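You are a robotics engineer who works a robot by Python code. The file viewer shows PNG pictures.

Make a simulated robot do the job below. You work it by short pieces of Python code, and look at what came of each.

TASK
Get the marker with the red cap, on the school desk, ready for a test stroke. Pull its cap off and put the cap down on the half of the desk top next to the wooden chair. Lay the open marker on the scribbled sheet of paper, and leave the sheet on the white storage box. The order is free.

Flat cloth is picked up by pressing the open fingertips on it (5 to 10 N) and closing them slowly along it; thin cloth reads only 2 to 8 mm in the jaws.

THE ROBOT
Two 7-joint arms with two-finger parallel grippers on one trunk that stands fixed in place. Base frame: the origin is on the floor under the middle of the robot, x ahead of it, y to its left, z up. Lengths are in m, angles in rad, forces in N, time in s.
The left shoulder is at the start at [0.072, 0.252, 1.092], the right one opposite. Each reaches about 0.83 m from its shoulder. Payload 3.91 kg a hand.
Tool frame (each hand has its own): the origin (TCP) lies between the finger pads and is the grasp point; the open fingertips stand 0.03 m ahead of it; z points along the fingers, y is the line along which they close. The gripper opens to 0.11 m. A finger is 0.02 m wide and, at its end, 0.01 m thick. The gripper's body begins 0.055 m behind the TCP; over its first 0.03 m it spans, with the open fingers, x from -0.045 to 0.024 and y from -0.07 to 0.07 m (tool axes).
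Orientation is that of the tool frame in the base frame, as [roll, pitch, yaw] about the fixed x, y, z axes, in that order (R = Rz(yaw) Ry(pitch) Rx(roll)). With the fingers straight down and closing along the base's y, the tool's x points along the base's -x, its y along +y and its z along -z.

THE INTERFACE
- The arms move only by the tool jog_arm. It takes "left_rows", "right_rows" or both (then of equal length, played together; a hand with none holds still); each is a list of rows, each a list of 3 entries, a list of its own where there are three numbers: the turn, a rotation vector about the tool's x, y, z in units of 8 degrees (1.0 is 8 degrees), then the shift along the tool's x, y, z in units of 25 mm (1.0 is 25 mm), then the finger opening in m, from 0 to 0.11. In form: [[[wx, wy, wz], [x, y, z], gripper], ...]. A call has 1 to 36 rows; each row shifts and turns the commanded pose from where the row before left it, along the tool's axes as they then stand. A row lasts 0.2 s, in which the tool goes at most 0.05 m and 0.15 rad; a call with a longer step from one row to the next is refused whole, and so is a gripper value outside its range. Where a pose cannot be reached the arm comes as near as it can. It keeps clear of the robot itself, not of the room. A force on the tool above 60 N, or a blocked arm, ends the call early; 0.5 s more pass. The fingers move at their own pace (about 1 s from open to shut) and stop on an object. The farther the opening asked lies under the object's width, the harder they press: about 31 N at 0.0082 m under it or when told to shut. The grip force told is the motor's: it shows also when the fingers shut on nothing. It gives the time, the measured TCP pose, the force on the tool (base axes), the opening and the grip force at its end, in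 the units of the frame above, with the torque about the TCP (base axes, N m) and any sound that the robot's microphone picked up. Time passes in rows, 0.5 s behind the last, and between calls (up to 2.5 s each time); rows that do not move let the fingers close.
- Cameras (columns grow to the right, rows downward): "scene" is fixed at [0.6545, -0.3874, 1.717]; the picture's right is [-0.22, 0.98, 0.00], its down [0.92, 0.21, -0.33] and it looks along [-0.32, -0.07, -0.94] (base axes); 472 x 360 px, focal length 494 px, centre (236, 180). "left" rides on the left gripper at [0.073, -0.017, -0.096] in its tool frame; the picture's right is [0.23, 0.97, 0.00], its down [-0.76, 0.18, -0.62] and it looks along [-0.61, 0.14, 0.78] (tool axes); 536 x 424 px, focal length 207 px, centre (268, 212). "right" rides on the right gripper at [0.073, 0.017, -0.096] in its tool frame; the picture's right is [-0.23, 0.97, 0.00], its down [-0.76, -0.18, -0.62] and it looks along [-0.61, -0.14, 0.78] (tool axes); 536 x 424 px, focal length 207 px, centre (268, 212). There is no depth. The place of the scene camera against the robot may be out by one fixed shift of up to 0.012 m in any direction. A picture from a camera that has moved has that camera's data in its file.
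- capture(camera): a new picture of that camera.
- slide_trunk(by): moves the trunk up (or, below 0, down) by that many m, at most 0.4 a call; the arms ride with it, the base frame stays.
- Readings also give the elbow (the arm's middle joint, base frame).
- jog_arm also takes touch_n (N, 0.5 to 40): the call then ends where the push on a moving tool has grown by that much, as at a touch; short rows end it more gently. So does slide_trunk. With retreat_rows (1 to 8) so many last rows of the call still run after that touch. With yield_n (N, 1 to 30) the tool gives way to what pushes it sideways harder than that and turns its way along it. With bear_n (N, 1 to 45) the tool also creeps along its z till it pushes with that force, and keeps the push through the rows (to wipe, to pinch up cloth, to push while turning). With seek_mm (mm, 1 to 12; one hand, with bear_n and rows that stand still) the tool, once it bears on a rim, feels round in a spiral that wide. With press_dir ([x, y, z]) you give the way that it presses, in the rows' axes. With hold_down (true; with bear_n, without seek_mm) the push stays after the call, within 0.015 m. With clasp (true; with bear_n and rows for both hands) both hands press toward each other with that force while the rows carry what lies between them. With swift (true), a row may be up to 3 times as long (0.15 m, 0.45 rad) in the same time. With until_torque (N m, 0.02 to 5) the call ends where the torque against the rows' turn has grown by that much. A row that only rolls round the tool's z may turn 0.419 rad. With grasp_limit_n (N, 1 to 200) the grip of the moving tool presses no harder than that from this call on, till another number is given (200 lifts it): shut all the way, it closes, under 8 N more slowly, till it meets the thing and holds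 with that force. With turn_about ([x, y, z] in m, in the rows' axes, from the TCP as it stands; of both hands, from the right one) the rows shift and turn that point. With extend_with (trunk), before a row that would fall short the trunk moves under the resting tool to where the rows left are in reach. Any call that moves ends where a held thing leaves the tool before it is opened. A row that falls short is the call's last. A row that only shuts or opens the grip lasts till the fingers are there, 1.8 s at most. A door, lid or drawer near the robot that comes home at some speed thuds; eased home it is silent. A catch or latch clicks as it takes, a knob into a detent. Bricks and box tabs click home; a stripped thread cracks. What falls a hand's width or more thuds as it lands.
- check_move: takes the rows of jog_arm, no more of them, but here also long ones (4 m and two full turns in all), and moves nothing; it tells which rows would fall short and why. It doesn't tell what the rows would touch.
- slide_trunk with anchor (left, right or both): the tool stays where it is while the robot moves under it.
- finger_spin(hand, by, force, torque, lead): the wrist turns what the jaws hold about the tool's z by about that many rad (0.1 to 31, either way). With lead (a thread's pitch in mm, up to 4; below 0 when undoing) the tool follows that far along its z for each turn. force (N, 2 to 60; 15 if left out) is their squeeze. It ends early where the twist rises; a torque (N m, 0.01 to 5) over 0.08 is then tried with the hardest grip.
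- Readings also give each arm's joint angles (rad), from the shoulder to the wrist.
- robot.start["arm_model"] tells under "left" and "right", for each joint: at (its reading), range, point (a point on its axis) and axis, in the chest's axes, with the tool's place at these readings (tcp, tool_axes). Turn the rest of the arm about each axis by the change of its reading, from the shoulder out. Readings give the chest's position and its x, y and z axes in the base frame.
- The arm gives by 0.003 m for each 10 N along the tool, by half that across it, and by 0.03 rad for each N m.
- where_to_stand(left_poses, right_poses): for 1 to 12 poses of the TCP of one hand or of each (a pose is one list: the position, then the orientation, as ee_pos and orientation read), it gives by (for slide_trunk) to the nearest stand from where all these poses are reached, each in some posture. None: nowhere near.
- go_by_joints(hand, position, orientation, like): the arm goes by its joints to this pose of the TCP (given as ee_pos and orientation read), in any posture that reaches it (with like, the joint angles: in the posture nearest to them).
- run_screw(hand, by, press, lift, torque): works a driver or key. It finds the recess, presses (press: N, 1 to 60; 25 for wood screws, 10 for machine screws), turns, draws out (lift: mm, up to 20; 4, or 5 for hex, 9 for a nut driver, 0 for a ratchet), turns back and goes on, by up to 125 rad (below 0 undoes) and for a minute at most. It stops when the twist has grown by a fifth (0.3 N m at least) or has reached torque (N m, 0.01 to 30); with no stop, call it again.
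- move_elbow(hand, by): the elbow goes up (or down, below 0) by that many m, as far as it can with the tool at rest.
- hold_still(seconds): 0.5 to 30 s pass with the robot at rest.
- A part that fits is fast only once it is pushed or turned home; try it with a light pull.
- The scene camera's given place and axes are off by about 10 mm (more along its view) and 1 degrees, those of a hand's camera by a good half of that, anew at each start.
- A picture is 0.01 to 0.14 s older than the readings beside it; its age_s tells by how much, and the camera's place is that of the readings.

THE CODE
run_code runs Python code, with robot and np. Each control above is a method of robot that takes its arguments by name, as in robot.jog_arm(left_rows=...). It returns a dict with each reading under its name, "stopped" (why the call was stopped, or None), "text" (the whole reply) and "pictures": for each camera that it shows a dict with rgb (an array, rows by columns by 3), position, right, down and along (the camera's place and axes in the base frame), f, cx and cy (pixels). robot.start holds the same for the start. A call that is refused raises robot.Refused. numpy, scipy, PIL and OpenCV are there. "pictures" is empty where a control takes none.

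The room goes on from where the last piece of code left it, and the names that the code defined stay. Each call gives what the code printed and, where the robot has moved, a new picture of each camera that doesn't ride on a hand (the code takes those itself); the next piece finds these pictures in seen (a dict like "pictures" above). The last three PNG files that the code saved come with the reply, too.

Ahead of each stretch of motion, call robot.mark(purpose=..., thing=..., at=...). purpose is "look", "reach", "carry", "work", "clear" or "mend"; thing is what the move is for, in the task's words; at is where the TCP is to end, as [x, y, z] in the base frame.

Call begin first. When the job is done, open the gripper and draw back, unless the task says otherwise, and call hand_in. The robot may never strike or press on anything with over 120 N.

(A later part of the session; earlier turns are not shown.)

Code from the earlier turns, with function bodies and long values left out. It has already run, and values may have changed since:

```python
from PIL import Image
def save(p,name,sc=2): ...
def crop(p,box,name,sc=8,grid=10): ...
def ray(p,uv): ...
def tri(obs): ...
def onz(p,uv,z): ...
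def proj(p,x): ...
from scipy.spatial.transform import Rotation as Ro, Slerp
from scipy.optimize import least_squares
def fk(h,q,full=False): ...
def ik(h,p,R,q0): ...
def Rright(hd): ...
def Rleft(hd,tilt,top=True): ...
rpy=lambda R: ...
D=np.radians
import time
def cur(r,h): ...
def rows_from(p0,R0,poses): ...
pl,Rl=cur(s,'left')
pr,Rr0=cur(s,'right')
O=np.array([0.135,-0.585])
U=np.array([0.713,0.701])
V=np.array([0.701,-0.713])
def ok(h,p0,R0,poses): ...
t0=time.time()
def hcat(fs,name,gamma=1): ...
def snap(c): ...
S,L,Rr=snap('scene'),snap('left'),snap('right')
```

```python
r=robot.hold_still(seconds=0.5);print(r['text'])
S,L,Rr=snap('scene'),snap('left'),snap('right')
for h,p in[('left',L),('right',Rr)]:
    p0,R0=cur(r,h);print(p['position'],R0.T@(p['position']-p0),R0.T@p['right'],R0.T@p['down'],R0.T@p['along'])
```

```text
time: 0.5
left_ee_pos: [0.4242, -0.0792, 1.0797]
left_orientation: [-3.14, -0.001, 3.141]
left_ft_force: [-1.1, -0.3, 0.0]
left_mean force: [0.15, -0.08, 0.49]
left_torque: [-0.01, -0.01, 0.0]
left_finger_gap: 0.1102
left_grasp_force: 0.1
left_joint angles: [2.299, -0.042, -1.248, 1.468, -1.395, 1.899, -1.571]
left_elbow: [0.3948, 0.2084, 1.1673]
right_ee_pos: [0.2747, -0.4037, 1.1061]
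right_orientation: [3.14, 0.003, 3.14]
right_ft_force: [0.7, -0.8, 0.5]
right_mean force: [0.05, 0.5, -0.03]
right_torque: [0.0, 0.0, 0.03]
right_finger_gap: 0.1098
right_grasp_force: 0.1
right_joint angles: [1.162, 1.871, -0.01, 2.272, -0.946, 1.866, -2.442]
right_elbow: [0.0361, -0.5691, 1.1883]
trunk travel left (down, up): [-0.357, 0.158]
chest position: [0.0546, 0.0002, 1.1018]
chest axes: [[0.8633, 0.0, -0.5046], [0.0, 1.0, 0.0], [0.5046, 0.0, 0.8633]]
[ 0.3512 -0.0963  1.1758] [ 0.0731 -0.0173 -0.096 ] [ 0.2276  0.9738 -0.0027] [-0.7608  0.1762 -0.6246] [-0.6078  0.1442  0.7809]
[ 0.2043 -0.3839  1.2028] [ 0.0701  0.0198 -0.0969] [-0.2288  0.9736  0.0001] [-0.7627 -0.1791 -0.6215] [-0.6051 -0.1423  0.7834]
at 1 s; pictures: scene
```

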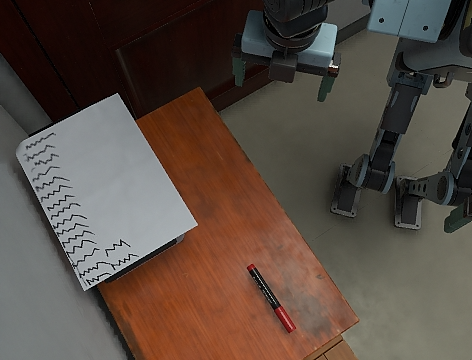

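```python
NOM={}
for h,p in[('left',L),('right',Rr)]:
    p0,R0=cur(r,h);p['T']=(p0,R0)
    NOM[h]=(np.array([0.073,-0.0173 if h=='left' else 0.0173,-0.096]),R0.T@np.c_[p['right'],p['down'],p['along']])
S['T']=(np.zeros(3),np.eye(3));NOM['scene']=(np.array(S['position']),np.c_[S['right'],S['down'],S['along']])
CAMS=['scene','left','right'];E={c:np.zeros(7) for c in CAMS}
def corr(p,e=None):
    e=E[p['cam']] if e is None else e
    t,Rc=NOM[p['cam']];p0,R0=p['T'];Rw=R0@Rc@Ro.from_rotvec(e[3:6]).as_matrix()
    q=dict(p);q.update(position=p0+R0@(t+Rc@e[:3]),right=Rw[:,0],down=Rw[:,1],along=Rw[:,2],f=p['f']*(1+e[6]));return q
def tool(p,x):return p['T'][0]+p['T'][1]@np.array(x)
fixed=[(L,tool(L,(x,y,0.03)),uv) for x,y,uv in[(-.01,-.055,(183,179.5)),(.01,-.055,(182.5,151)),(-.01,.055,(341.2,210)),(.01,.055,(353.7,188.5))]]+\
 [(Rr,tool(Rr,(x,y,0.03)),uv) for x,y,uv in[(-.01,-.055,(205.8,210.3)),(.01,-.055,(195.3,190.8)),(-.01,.055,(353,182)),(.01,.055,(353,157.3))]]
obs={'tail':[(S,(249.6,265.3)),(L,(67.8,91)),(Rr,(292.2,196.8))],
'joint':[(S,(278,307.9)),(L,(119.2,139.8)),(Rr,(321.8,212.8))],
'captip':[(S,(292.7,330.8)),(L,(141,160.3)),(Rr,(335,219.7))],
'dL':[(S,(1077/3,963/3)),(L,(406/2,299/2))],
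'dR':[(S,(598/3,261/3)),(Rr,(272/2,62/2))],
'dspot':[(S,(960/3,829/3)),(L,(312/2,211/2)),(Rr,(346.5,180.5))],
'pA':[(S,(117.7,92.7)),(Rr,(71.8,148.8))],
'pB':[(S,(198,224.6)),(Rr,(246,227.5))]}
def ba(extra=None,verbose=True):
    keys=list(obs);x0=np.r_[np.concatenate([E[c] for c in CAMS]),np.concatenate([tri([(corr(p),uv) for p,uv in obs[k]])[0] for k in keys])]
    def f(x):
        e={c:x[7*i:7*i+7] for i,c in enumerate(CAMS)};X={k:x[21+3*i:24+3*i] for i,k in enumerate(keys)};res=[]
        for c in CAMS:
            k=1 if c=='scene' else .6
            res+=list(e[c]/(k*np.array([.007,.007,.012,.012,.012,.012,.01])))
        cache={}
        def C(p):
            if id(p) not in cache:cache[id(p)]=corr(p,e[p['cam']])
            return cache[id(p)]
        for p,w,uv in fixed:res+=list((proj(C(p),w)-uv)/0.8)
        for k in keys:
            for p,uv in obs[k]:res+=list((proj(C(p),X[k])-uv)/0.8)
        zd=X['dspot'][2]
        res+=[(X[k][2]-zd)/.001 for k in keys if k[0]=='d']+[(X[k][2]-zd-.008)/.001 for k in('tail','joint','captip')]+[(X['pA'][2]-X['pB'][2])/.002]
        if extra:res+=extra(X)
        return np.array(res)
    o=least_squares(f,x0,x_scale=0.01);x=o.x;sd=np.sqrt(np.diag(np.linalg.inv(o.jac.T@o.jac)))
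    for i,c in enumerate(CAMS):E[c]=x[7*i:7*i+7]
    X={k:x[21+3*i:24+3*i] for i,k in enumerate(keys)}
    if verbose:
        print('cost',o.cost,'max',abs(o.fun).max());[print(c,E[c]) for c in CAMS];[print(k,X[k],sd[21+3*i:24+3*i]) for i,k in enumerate(keys)]
    return X
X=ba()
def Rr2(hd,phi):
    c=np.array([np.cos(hd),np.sin(hd),0]);up=np.array([0,0,1.]);z=c*np.sin(phi)-up*np.cos(phi);x=c*np.cos(phi)+up*np.sin(phi);return np.c_[x,np.cross(z,x),z]
cv=lambda hd:np.array([np.cos(hd),np.sin(hd),0])
PHI=D(12);TH=D(50)
pl,Rl=cur(r,'left');pr,Rr0=cur(r,'right')
for HD in (80,90,100):
  hd=D(HD);c=cv(hd);capc=np.array([0.515,-0.275,0.91])
  Rg=Rr2(D(45),PHI);pg=X['tail']+cv(D(45))*.045-Rg[:,2]*.026
  Rh=Rr2(hd,PHI);ph=capc-c*.071-Rh[:,2]*.026
  RL=Rleft(hd,TH);pL=capc-RL[:,2]*.03
  Rp=Rr2(D(60),PHI);pp=np.array([.42,-.675,.93])
  RLp=Rleft(D(105),TH);pLp=np.r_[O+.47*U+.07*V,.785]-RLp[:,2]*.026
  rr=[(pg+[0,0,.07],Rg,.05),(pg,Rg,.05),(ph,Rh,.014),(ph,Rh,.014),(ph-c*.06,Rh,.014),(pp+[0,0,.04],Rp,.014),(pp,Rp,.014)]
  ll=[(pl,Rl,.11),(pl,Rl,.11),(pL-RL[:,2]*.05,RL,.04),(pL,RL,.016),(pL,RL,.016),(pLp+[0,0,.03],RLp,.016),(pLp,RLp,.016)]
  print(HD,robot.check_move(left_rows=rows_from(pl,Rl,ll),right_rows=rows_from(pr,Rr0,rr))['text'])
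```

```text
cost 9.951717659911148 max 1.3318569624822132
scene [ 0.0009 -0.0002  0.0062  0.0096  0.001   0.0029  0.0028]
left [-0.001  -0.0022  0.0096 -0.0037 -0.001  -0.0049  0.0019]
right [-0.0034 -0.0007 -0.0014  0.0052 -0.001  -0.0005 -0.0002]
tail [ 0.4858 -0.3972  0.7866] [0.0028 0.0024 0.0046]
joint [ 0.5507 -0.3318  0.7871] [0.0033 0.0021 0.0046]
captip [ 0.584  -0.2988  0.7869] [0.0036 0.0021 0.0046]
dL [ 0.5394 -0.1834  0.7784] [0.0033 0.0019 0.0046]
dR [ 0.1318 -0.5823  0.7786] [0.0026 0.0036 0.0047]
dspot [ 0.477  -0.265   0.7787] [0.0027 0.0018 0.0045]
pA [ 0.2459 -0.701   0.9017] [0.0019 0.0047 0.0036]
pB [ 0.4581 -0.4951  0.9017] [0.0026 0.0026 0.0035]
80 every row is in reach
90 every row is in reach
100 every row is in reach
at 1 s; pictures: scene
```

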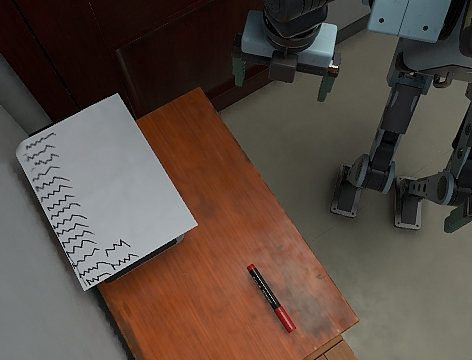

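```python
from math import comb
def prof(n,ramp=0.3):
    t=(np.arange(n)+.5)/n;v=np.minimum(1,np.minimum(t,1-t)/ramp);v=np.sin(v*np.pi/2);return np.cumsum(v)/v.sum()
def path(p0,R0,g0,p1,R1,g1,n,via=(),rspan=(0,1)):
    C=[np.array(p0)]+[np.array(v) for v in via]+[np.array(p1)];m=len(C)-1;w=Ro.from_matrix(R0.T@R1).as_rotvec();out=[]
    for a in prof(n):
        p=sum(comb(m,i)*a**i*(1-a)**(m-i)*C[i] for i in range(m+1));b=np.clip((a-rspan[0])/(rspan[1]-rspan[0]),0,1)
        out.append((p,R0@Ro.from_rotvec(w*b).as_matrix(),min(.11,max(0,g0+(g1-g0)*a))))
    return out
def brief(r):
    print('stopped',r['stopped']);print(r['text'])
def shot(c,r):
    p=snap(c);p['T']=(np.zeros(3),np.eye(3)) if c=='scene' else cur(r,c);return p
d=X['captip']-X['tail'];hd0=np.arctan2(d[1],d[0]);print(np.degrees(hd0))
Rg=Rr2(hd0,PHI);pg=X['tail']+cv(hd0)*.045-Rg[:,2]*.026;hov=pg+[0,0,.055]
rows=rows_from(pr,Rr0,path(pr,Rr0,.11,hov,Rg,.045,24,via=[hov+[-.02,0,.16]]))
ck=robot.check_move(right_rows=rows)['text'];print(ck,max(np.linalg.norm(a[0]) for a in rows)*D(8))
if ck.startswith('every'):
    robot.mark(purpose='reach',thing='marker with the red cap',at=pg.tolist())
    r=robot.jog_arm(right_rows=rows);brief(r);print(hov,rpy(Rg))
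    R1=shot('right',r);save(R1,'a.png');S1=shot('scene',r);save(S1,'b.png',2)
    print([proj(corr(R1),X[k]) for k in X])
```

```text
45.05847499486092
every row is in reach 0.12553200694525266
stopped None
time: 5.7
left_ee_pos: [0.4242, -0.0791, 1.0799]
left_orientation: [-3.14, -0.001, 3.141]
left_ft_force: [0.0, -0.4, -0.1]
left_torque: [-0.01, -0.03, 0.01]
left_finger_gap: 0.1102
left_grasp_force: 0.0
left_joint angles: [2.299, -0.04, -1.248, 1.468, -1.395, 1.899, -1.571]
left_elbow: [0.3948, 0.2084, 1.1673]
right_ee_pos: [0.5134, -0.3678, 0.8671]
right_orientation: [-3.138, -0.21, 0.784]
right_ft_force: [0.3, 0.3, 0.4]
right_torque: [-0.02, 0.01, 0.03]
right_finger_gap: 0.0453
right_grasp_force: 0.0
right_joint angles: [-0.251, 2.332, 0.276, 1.82, -1.005, 0.677, -0.37]
right_elbow: [0.2581, -0.4868, 1.2403]
right joints allow a turn about the tool's z of: [3.665, -2.793]
trunk travel left (down, up): [-0.357, 0.158]
chest position: [0.0545, 0.0001, 1.1019]
chest axes: [[0.8634, 0.0, -0.5045], [0.0, 1.0, 0.0001], [0.5045, -0.0001, 0.8634]]
[ 0.5138 -0.3691  0.867 ] [ 3.1416 -0.2094  0.7864]
[array([285.4474, 211.7377]), array([264.2316, 115.0819]), array([249.7813,  46.6863]), array([89.5551, 13.2294]), array([261.5209, 395.0261]), array([164.6013, 146.2003]), array([378.7594, 508.5132]), array([386.827 , 390.0307])]
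at 6 s; pictures: scene, a.png, b.png
```

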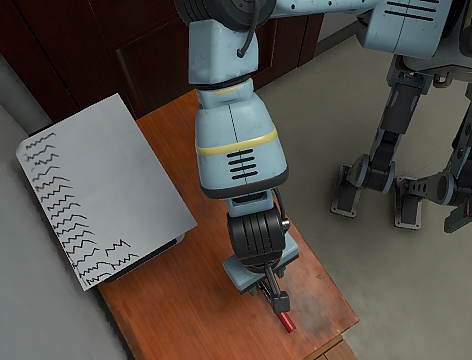

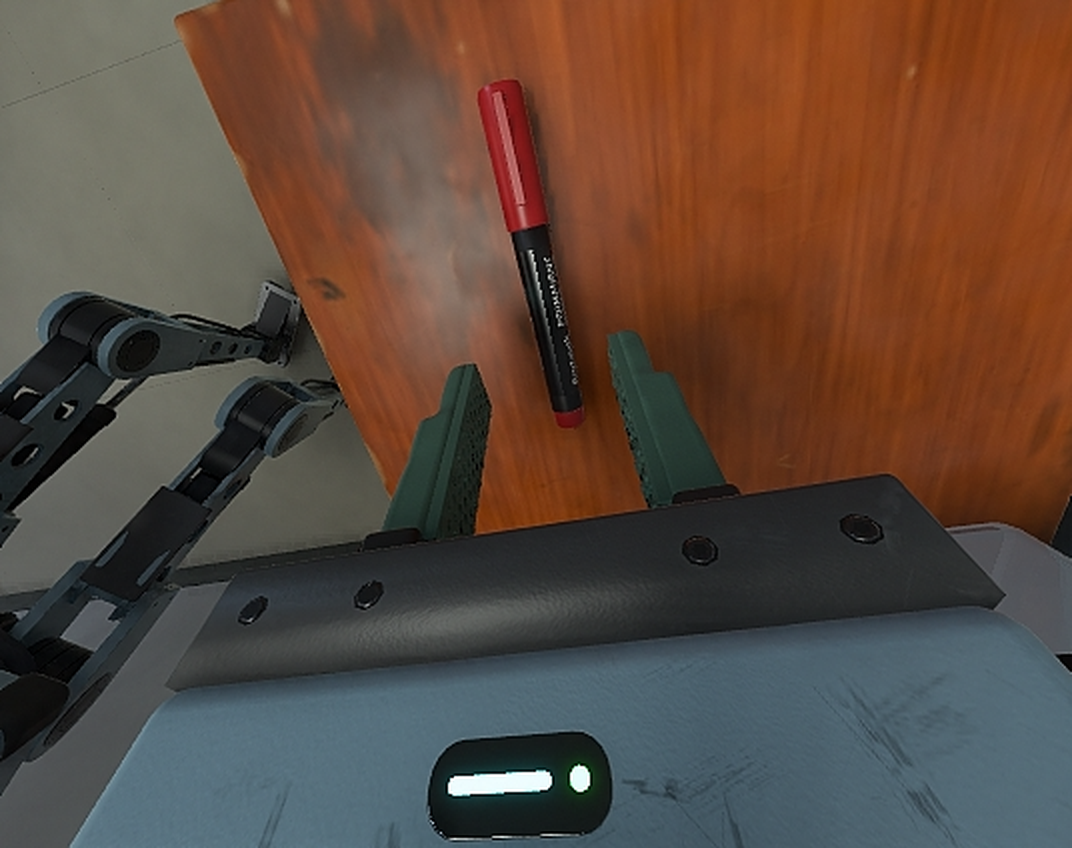

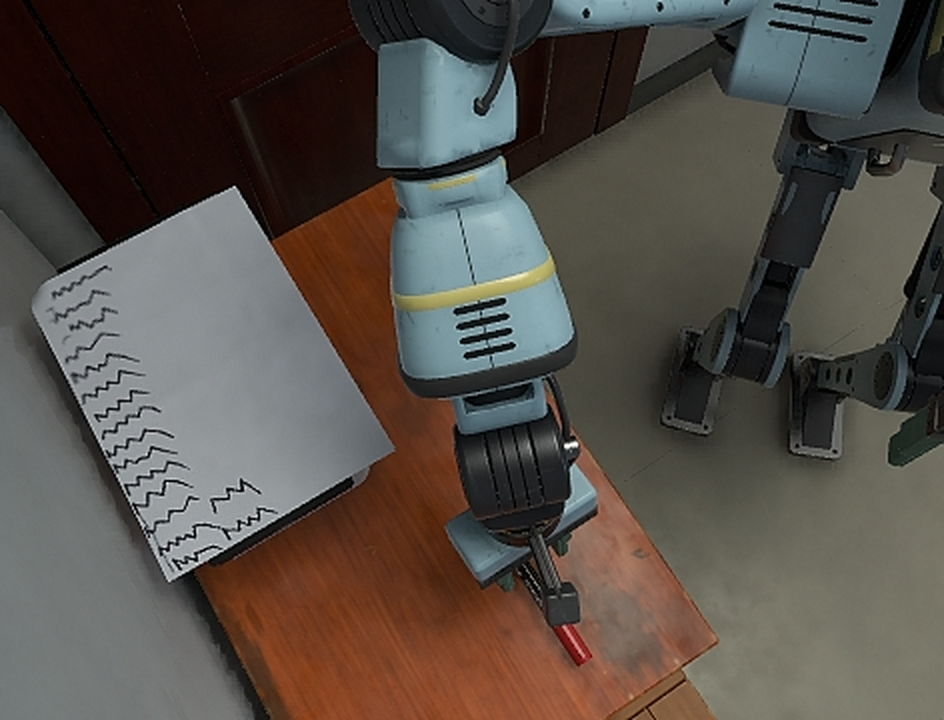

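```python
crop(R1,(220,30,300,130),'a1.png',8);crop(R1,(225,150,325,230),'a2.png',8);hcat(['a1.png','a2.png'],'a.png',0.7)
crop(R1,(75,0,115,30),'a1.png',10);crop(R1,(145,130,185,160),'a2.png',10);crop(L,(140,90,215,165),'a3.png',8);hcat(['a1.png','a2.png','a3.png'],'b.png',0.7)
crop(S,(305,265,370,335),'a1.png',8);crop(Rr,(330,165,360,195),'a2.png',10);hcat(['a1.png','a2.png'],'c.png',0.7)
import os
for f in('a','b','c'):Image.open(f+'.png').copy().save(f+'.png')
```

```text
at 6 s; pictures: a.png, b.png, c.png
```

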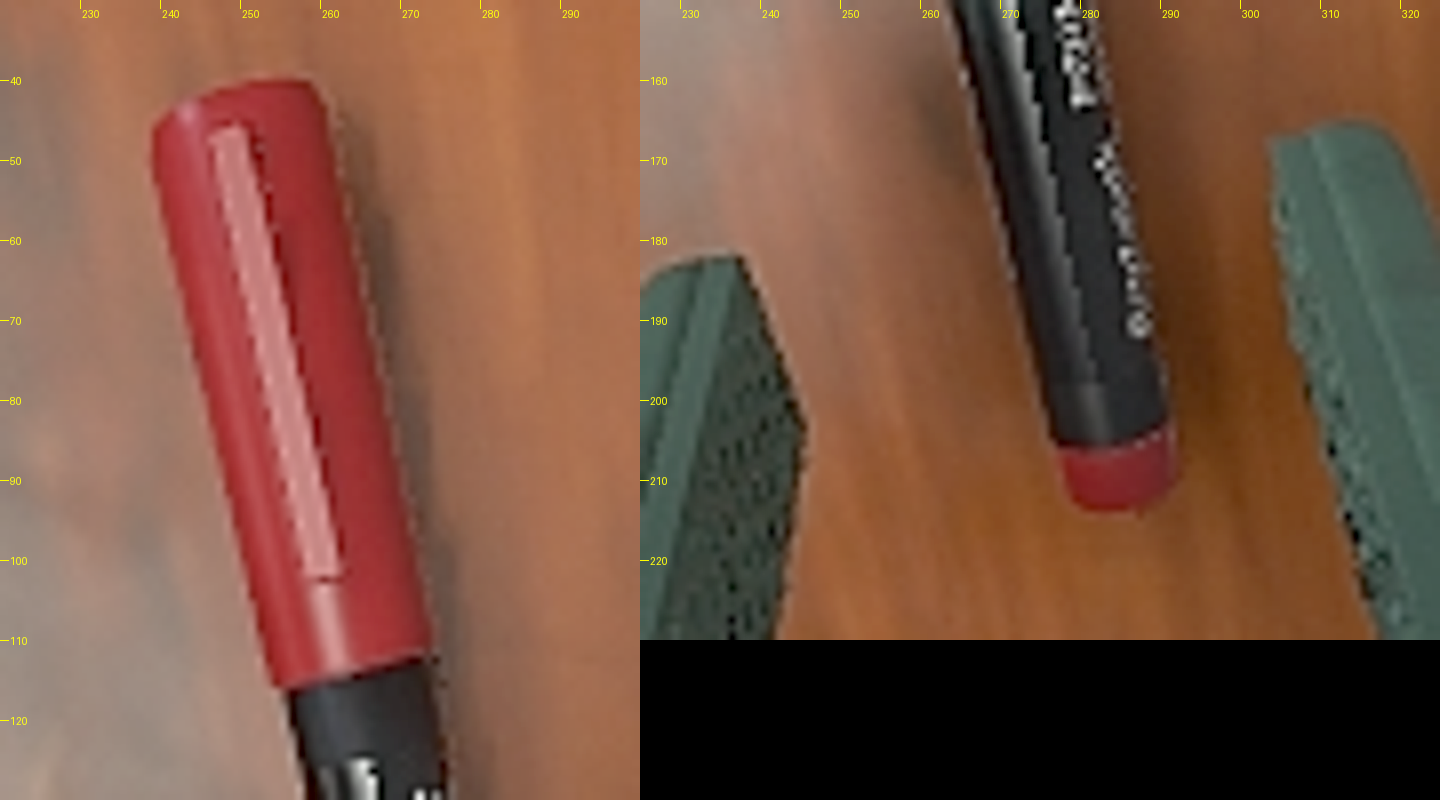

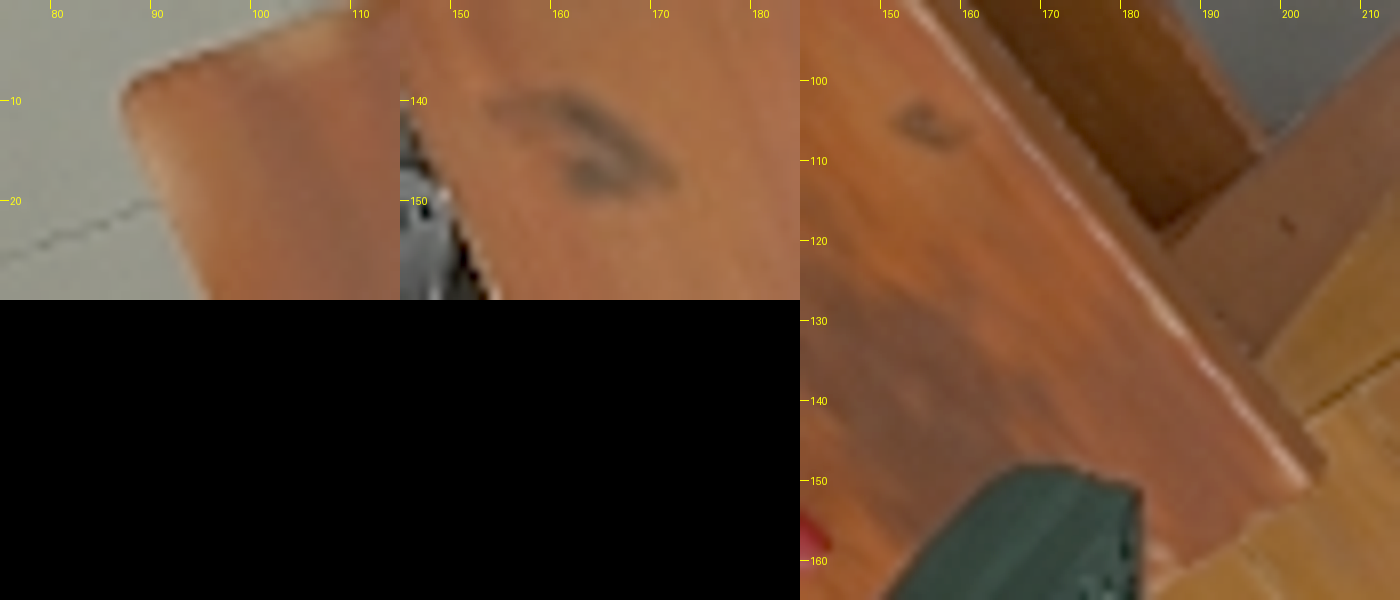

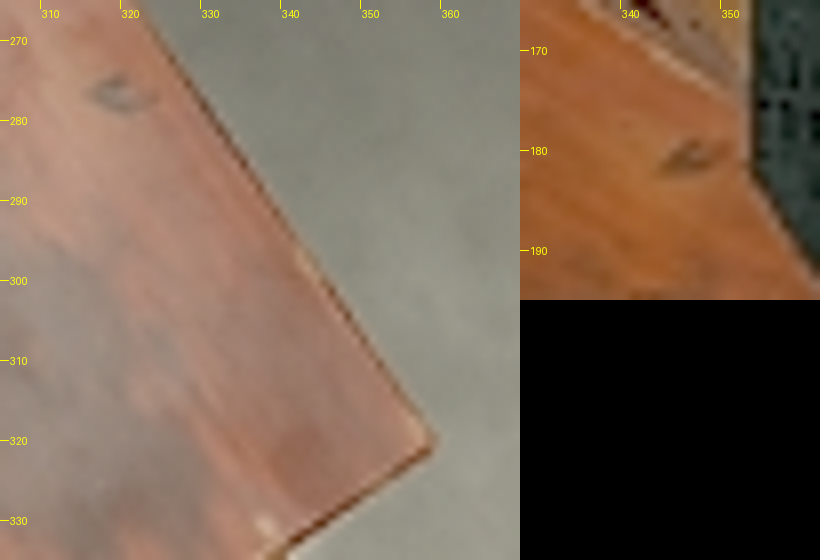

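```python
obs['tail'].append((R1,(285,211.3)));obs['joint'].append((R1,(264.2,113.8)));obs['captip'].append((R1,(249,43.8)))
obs['dL']=[(S,(359.8,320.5)),(L,(203.6,151)),(R1,(86.3,8.2))]
obs['dspot']=[(S,(319.4,276.8)),(L,(155.9,105.8)),(Rr,(346.8,180.8)),(R1,(164.5,145))]
g=.0453/2
fixed+=[(R1,tool(R1,(x,y,.03)),uv) for x,y,uv in[(-.01,-g,(245.8,203)),(.01,-g,(237.6,182)),(.01,g,(303.5,167.3))]]
X=ba()
C=corr(R1)
for k,w in[('captip',21.7),('joint',20.2),('joint',17.3),('tail',14.8)]:
    print(k,w*((X[k]-C['position'])@C['along'])/207)
d=X['captip']-X['tail'];print(np.linalg.norm(d),np.linalg.norm(X['joint']-X['tail']),np.degrees(np.arctan2(d[1],d[0])))
```

```text
cost 10.739118270084552 max 1.3695097330660033
scene [ 0.0006 -0.0005  0.0051  0.0085  0.002   0.0046  0.0023]
left [-0.0012 -0.0023  0.0095 -0.0046  0.0002 -0.006   0.0024]
right [-0.0035 -0.001  -0.0012  0.0035 -0.0001  0.0001 -0.0005]
tail [ 0.4864 -0.3965  0.7871] [0.0007 0.0007 0.0016]
joint [ 0.5515 -0.3314  0.7874] [0.0006 0.0006 0.0017]
captip [ 0.5851 -0.2979  0.7873] [0.0007 0.0007 0.0017]
dL [ 0.5411 -0.1817  0.779 ] [0.0008 0.0013 0.0014]
dR [ 0.1325 -0.5814  0.7791] [0.0017 0.0019 0.0017]
dspot [ 0.4784 -0.2649  0.7791] [0.0008 0.0008 0.0014]
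pA [ 0.2462 -0.7001  0.9019] [0.0015 0.0028 0.0027]
pB [ 0.4586 -0.4948  0.9018] [0.0015 0.0014 0.0025]
captip 0.015882590190366877
joint 0.01674251210295938
joint 0.014338884127782047
tail 0.015093010895527743
0.1395289030749059 0.0921387346528836 44.97771580691057
at 6 s; pictures: none, as the robot has not moved
```

```python
hd0=D(45.0);Rg=Rr2(hd0,PHI);pg=X['tail']+cv(hd0)*.046-Rg[:,2]*.026;pg[2]=0.8118
p0,R0=cur(r,'right')
robot.mark(purpose='reach',thing='marker with the red cap',at=pg.tolist())
r=robot.jog_arm(right_rows=rows_from(p0,R0,path(p0,R0,.045,pg,Rg,.034,9)),touch_n=4);brief(r);print(pg)
R2=shot('right',r);save(R2,'a.png')
print([proj(corr(R2),X[k]) for k in X])
```

```text
stopped None
time: 8.4
left_ee_pos: [0.4239, -0.079, 1.0799]
left_orientation: [-3.14, -0.001, 3.141]
left_ft_force: [0.4, 0.3, -0.5]
left_torque: [-0.03, 0.0, -0.03]
left_finger_gap: 0.1102
left_grasp_force: 0.0
left_joint angles: [2.299, -0.042, -1.248, 1.468, -1.395, 1.899, -1.571]
left_elbow: [0.3948, 0.2084, 1.1673]
right_ee_pos: [0.5157, -0.3683, 0.8117]
right_orientation: [3.141, -0.206, 0.787]
right_ft_force: [-2.4, -0.9, 4.8]
right_torque: [-0.14, 0.03, -0.08]
right_finger_gap: 0.0361
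right_grasp_force: 0.0
right_joint angles: [-0.405, 2.36, 0.281, 1.775, -1.044, 0.56, -0.36]
right_elbow: [0.2823, -0.483, 1.2103]
right joints allow a turn about the tool's z of: [3.665, -2.793]
trunk travel left (down, up): [-0.357, 0.158]
chest position: [0.0542, 0.0003, 1.1019]
chest axes: [[0.8635, -0.0001, -0.5043], [0.0, 1.0, -0.0001], [0.5043, 0.0001, 0.8635]]
[ 0.5151 -0.3678  0.8118]
[array([284.2893, 244.1406]), array([255.0492, 118.8288]), array([231.2116,  16.5167]), array([ -9.8588, -36.9894]), array([257.1045, 434.5537]), array([122.9337, 159.3115]), array([397.275 , 595.3207]), array([439.7321, 542.2977])]
at 8 s; pictures: scene, a.png
```

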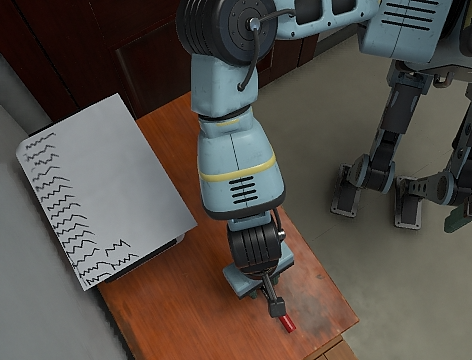

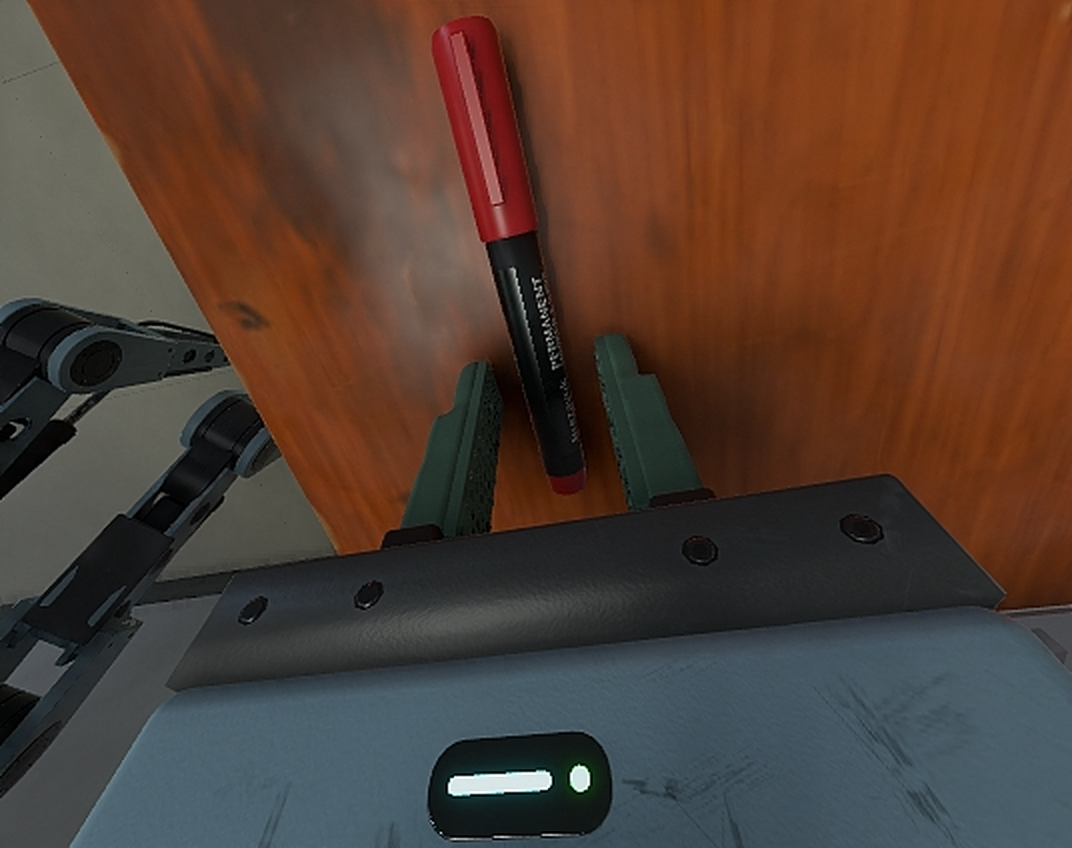

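```python
p0,R0=cur(r,'right');Z=[0,0,0]
rows=rows_from(p0,R0,[(p0+[0,0,.0018],R0,.03)])+[[Z,Z,.02],[Z,Z,0.0],[Z,Z,0.0],[Z,Z,0.0]]
r=robot.jog_arm(right_rows=rows);brief(r)
R3=shot('right',r);save(R3,'a.png');rg=r
```

```text
stopped None
time: 9.9
left_ee_pos: [0.4242, -0.0791, 1.0797]
left_orientation: [-3.14, -0.001, 3.141]
left_ft_force: [0.0, -0.2, -0.1]
left_mean force: [-0.12, 0.08, 0.29]
left_torque: [-0.01, 0.01, 0.02]
left_finger_gap: 0.1102
left_grasp_force: 0.1
left_joint angles: [2.299, -0.042, -1.248, 1.468, -1.395, 1.899, -1.571]
left_elbow: [0.3948, 0.2084, 1.1673]
right_ee_pos: [0.5157, -0.3684, 0.8132]
right_orientation: [3.141, -0.206, 0.787]
right_ft_force: [0.0, 1.0, 0.4]
right_mean force: [-0.15, -0.05, 0.05]
right_torque: [-0.02, 0.03, 0.01]
right_finger_gap: 0.0147
right_grasp_force: 31.1
right_joint angles: [-0.4, 2.361, 0.279, 1.778, -1.044, 0.56, -0.356]
right_elbow: [0.2852, -0.4792, 1.2122]
right joints allow a turn about the tool's z of: [3.665, -2.793]
trunk travel left (down, up): [-0.357, 0.158]
chest position: [0.0546, 0.0002, 1.1018]
chest axes: [[0.8633, 0.0, -0.5047], [0.0, 1.0, 0.0], [0.5047, 0.0, 0.8633]]
at 10 s; pictures: scene, a.png
```

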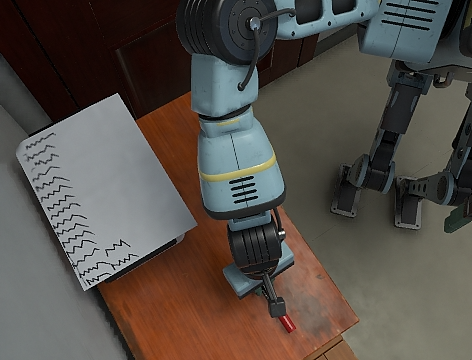

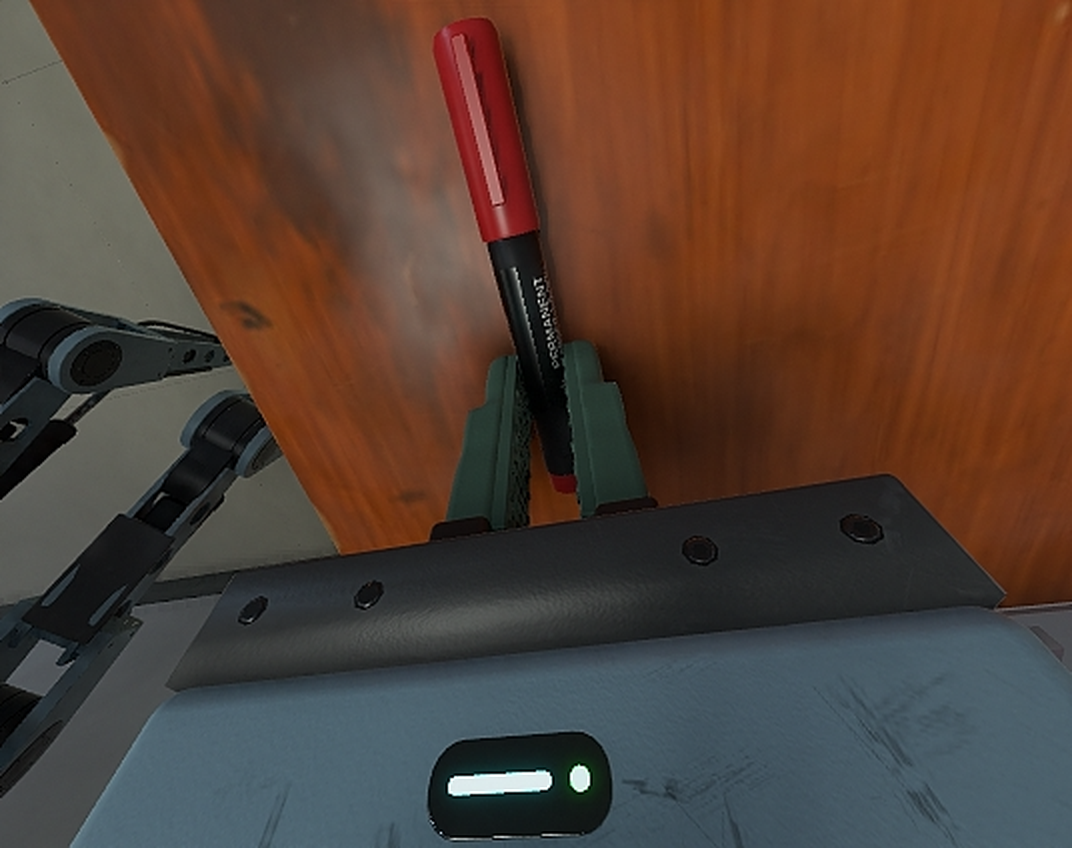

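```python
p0,R0=cur(rg,'right');ZD=0.7803
MT={k:R0.T@(np.r_[X[k][:2],ZD+z]-p0) for k,z in[('tail',.0077),('joint',.0084),('captip',.0087)]};print(MT)
for k in MT:MT[k][1]=0
hd=D(90);c=cv(hd);capc=np.array([0.515,-0.272,0.90])
Rh=Rr2(hd,PHI);ph=capc-Rh@((MT['joint']+MT['captip'])/2)
RL=Rleft(hd,TH);pL=capc-c*.004-RL[:,2]*.03;pre=pL-RL[:,2]*.04
pl,Rl=cur(r,'left');n=19
rr=rows_from(p0,R0,path(p0,R0,0,ph,Rh,0,n,via=[p0+[0,0,.09]],rspan=(.06,1)))
ll=rows_from(pl,Rl,path(pl,Rl,.11,pre,RL,.042,n,via=[pre-RL[:,2]*.1]))
ck=robot.check_move(left_rows=ll,right_rows=rr)['text'];print(ck,max(np.linalg.norm(a[0]) for a in ll)*D(8))
ck2=robot.check_move(left_rows=ll+rows_from(pre,RL,[(pL,RL,.04),(pL,RL,.016)]),right_rows=rr+rows_from(ph,Rh,[(ph,Rh,0),(ph-c*.06,Rh,0)]))['text'];print(ck2)
if ck.startswith('every') and ck2.startswith('every'):
    robot.mark(purpose='reach',thing="the marker's red cap",at=pL.tolist())
    r=robot.jog_arm(left_rows=ll,right_rows=rr);brief(r);print(ph,pre)
    R4=shot('right',r);save(R4,'a.png');L4=shot('left',r);save(L4,'b.png');S4=shot('scene',r);save(S4,'c.png',2)
    for p in(R4,L4,S4):print([proj(corr(p),tool(R4,MT[k])) for k in MT])
```

```text
{'tail': array([-0.0449, -0.0009,  0.0164]), 'joint': array([ 0.0454, -0.0008,  0.0345]), 'captip': array([ 0.0919, -0.0007,  0.0439])}
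every row is in reach 0.11758412576161338
every row is in reach
stopped None
time: 14.3
left_ee_pos: [0.5151, -0.2221, 0.946]
left_orientation: [-3.138, -0.871, -1.573]
left_ft_force: [1.0, 0.1, -0.4]
left_torque: [-0.01, -0.01, -0.03]
left_finger_gap: 0.0411
left_grasp_force: 0.0
left_joint angles: [1.927, -0.044, -1.395, 1.264, -1.503, 0.86, -0.384]
left_elbow: [0.3986, 0.2069, 1.0367]
right_ee_pos: [0.5144, -0.347, 0.9235]
right_orientation: [3.137, -0.209, 1.57]
right_ft_force: [0.7, 1.1, 0.5]
right_torque: [0.02, 0.01, 0.01]
right_finger_gap: 0.0147
right_grasp_force: 31.5
right_joint angles: [-0.272, 2.26, 0.525, 1.73, -0.93, 1.042, -1.166]
right_elbow: [0.2503, -0.4971, 1.2257]
left joints allow a turn about the tool's z of: [2.618, -4.014]
right joints allow a turn about the tool's z of: [4.363, -1.92]
trunk travel left (down, up): [-0.357, 0.158]
chest position: [0.0553, -0.0002, 1.1015]
chest axes: [[0.8623, 0.0, -0.5064], [0.0, 1.0, 0.0], [0.5064, 0.0, 0.8623]]
[ 0.515  -0.3473  0.9241] [ 0.515  -0.2224  0.945 ]
[array([285.3544, 243.4769]), array([256.19  , 118.3975]), array([232.2808,  15.7997])]
[array([287.8333,  48.6309]), array([273.392 , 137.1332]), array([264.5994, 190.9623])]
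[array([253.6434, 271.0935]), array([309.2736, 283.2481]), array([338.2912, 289.5948])]
at 14 s; pictures: scene, a.png, b.png, c.png
```

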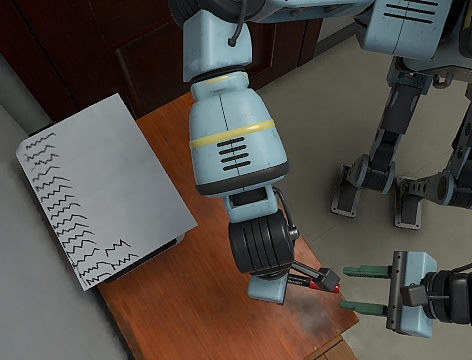

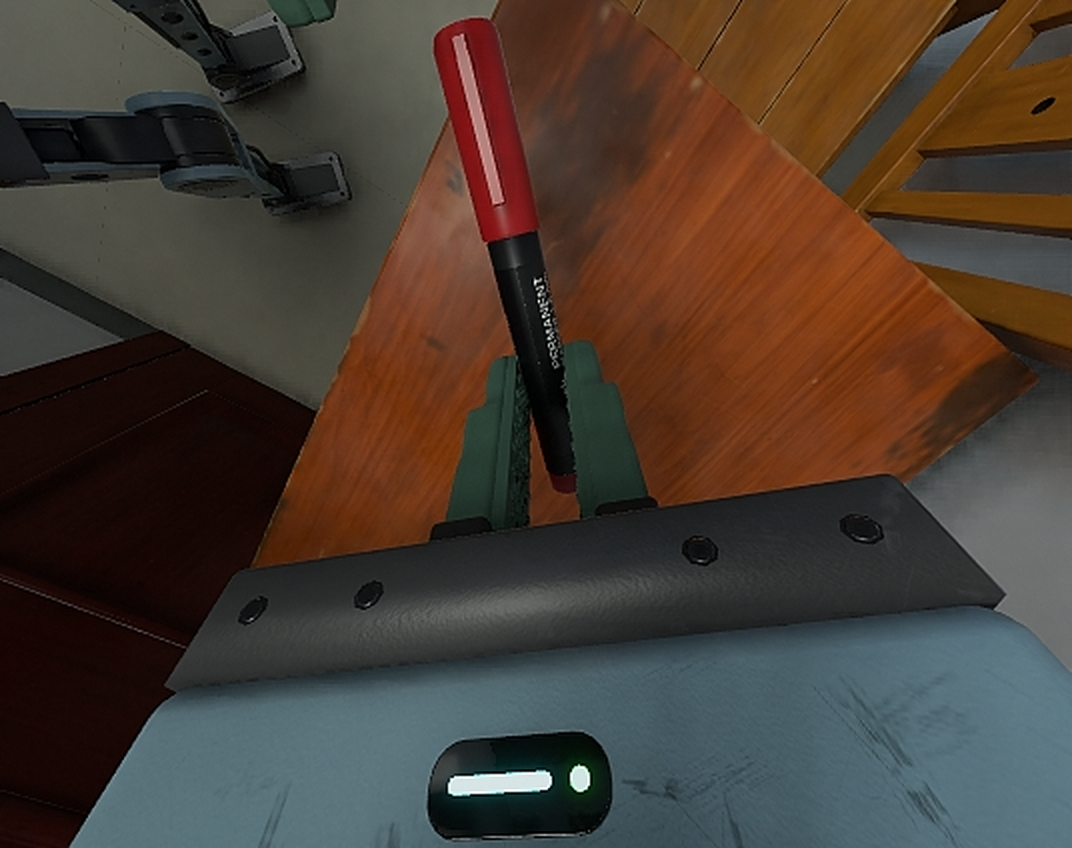

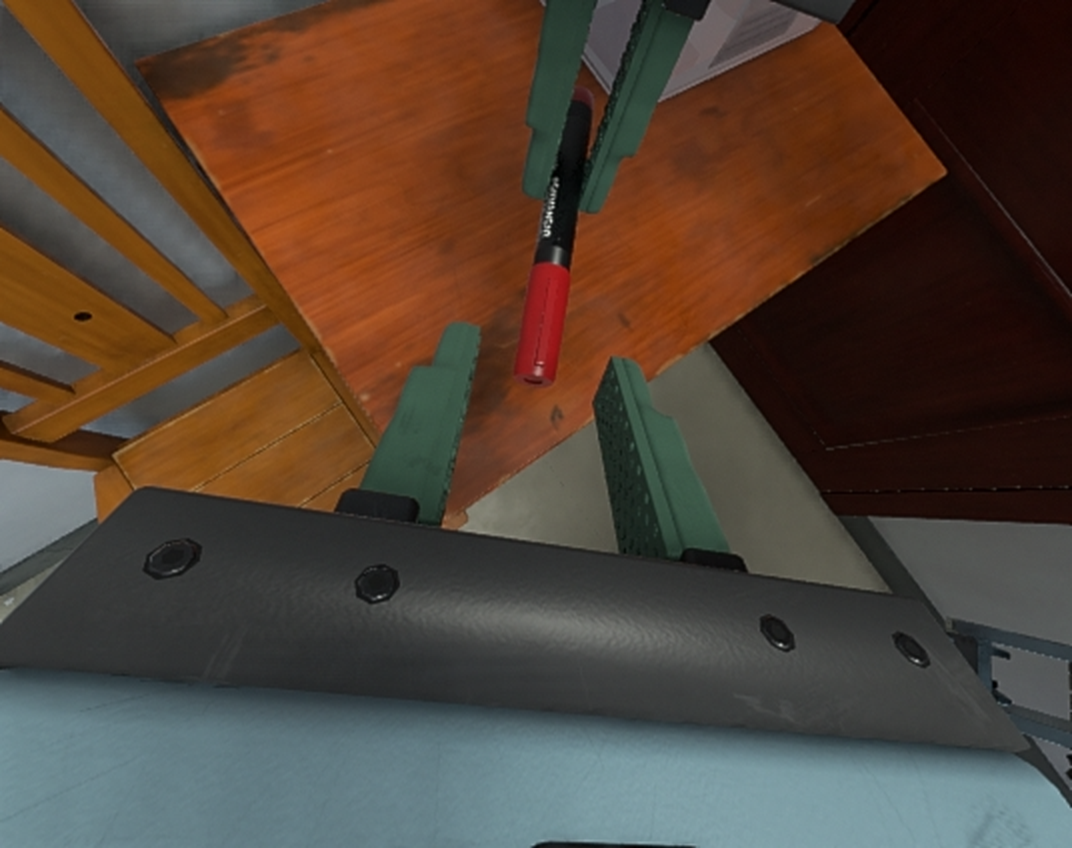

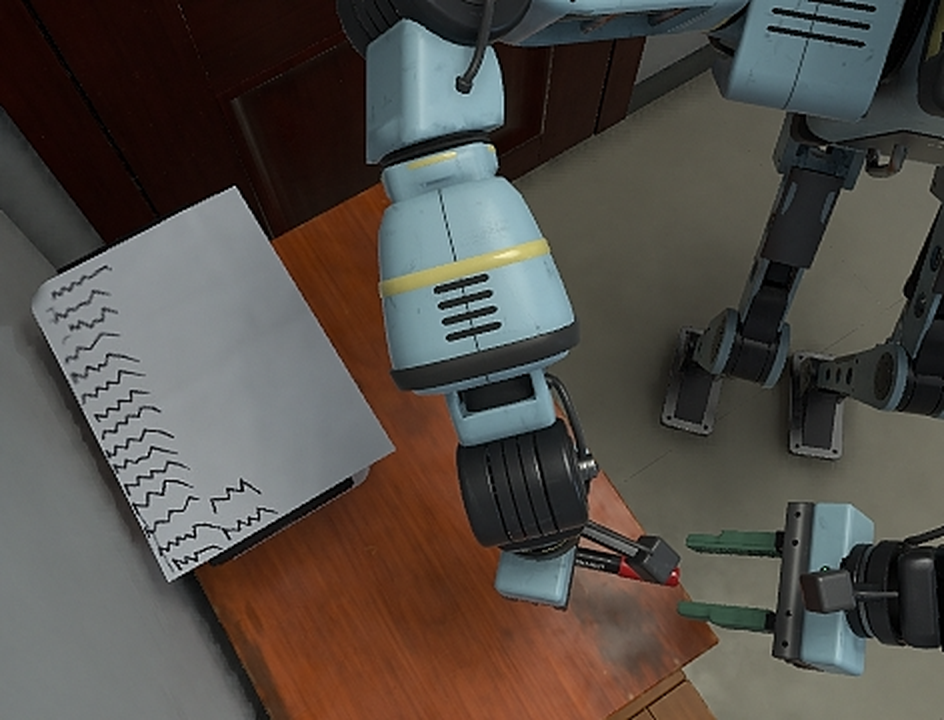

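```python
crop(L4,(215,115,325,225),'a1.png',9);crop(L4,(450,70,490,105),'a2.png',9)
crop(R4,(125,0,265,130),'b1.png',7);crop(R4,(495,170,535,205),'b2.png',7);crop(L4,(55,15,95,50),'b3.png',7)
crop(S4,(295,255,375,325),'c1.png',12)
hcat(['a1.png','a2.png'],'a.png',0.7);hcat(['b1.png','b2.png','b3.png'],'b.png',0.7);hcat(['c1.png'],'c.png',.7)
for y in(-.02055,.02055):
    for x in(-.01,.01):print(x,y,[proj(corr(p),tool(L4,(x,y,.03))) for p in(L4,R4,S4)])
print([(k,proj(corr(L4),X[k]),proj(corr(R4),X[k])) for k in('dR','dspot')])
```

```text
-0.01 -0.02055 [array([236.3733, 190.1874]), array([267.6769, -54.6567]), array([344.7391, 302.6367])]
0.01 -0.02055 [array([240.9339, 163.2678]), array([274.2242, -32.1899]), array([338.4716, 299.7259])]
-0.01 0.02055 [array([294.9903, 201.7709]), array([168.7166, -17.6252]), array([348.3518, 276.759 ])]
0.01 0.02055 [array([304.7538, 177.1324]), array([164.0189,   7.1381]), array([342.2579, 273.45  ])]
[('dR', array([474.0872,  83.3389]), array([109.9799, 320.0686])), ('dspot', array([278.1939, 208.2214]), array([227.0696,  91.7353]))]
at 14 s; pictures: a.png, b.png, c.png
```

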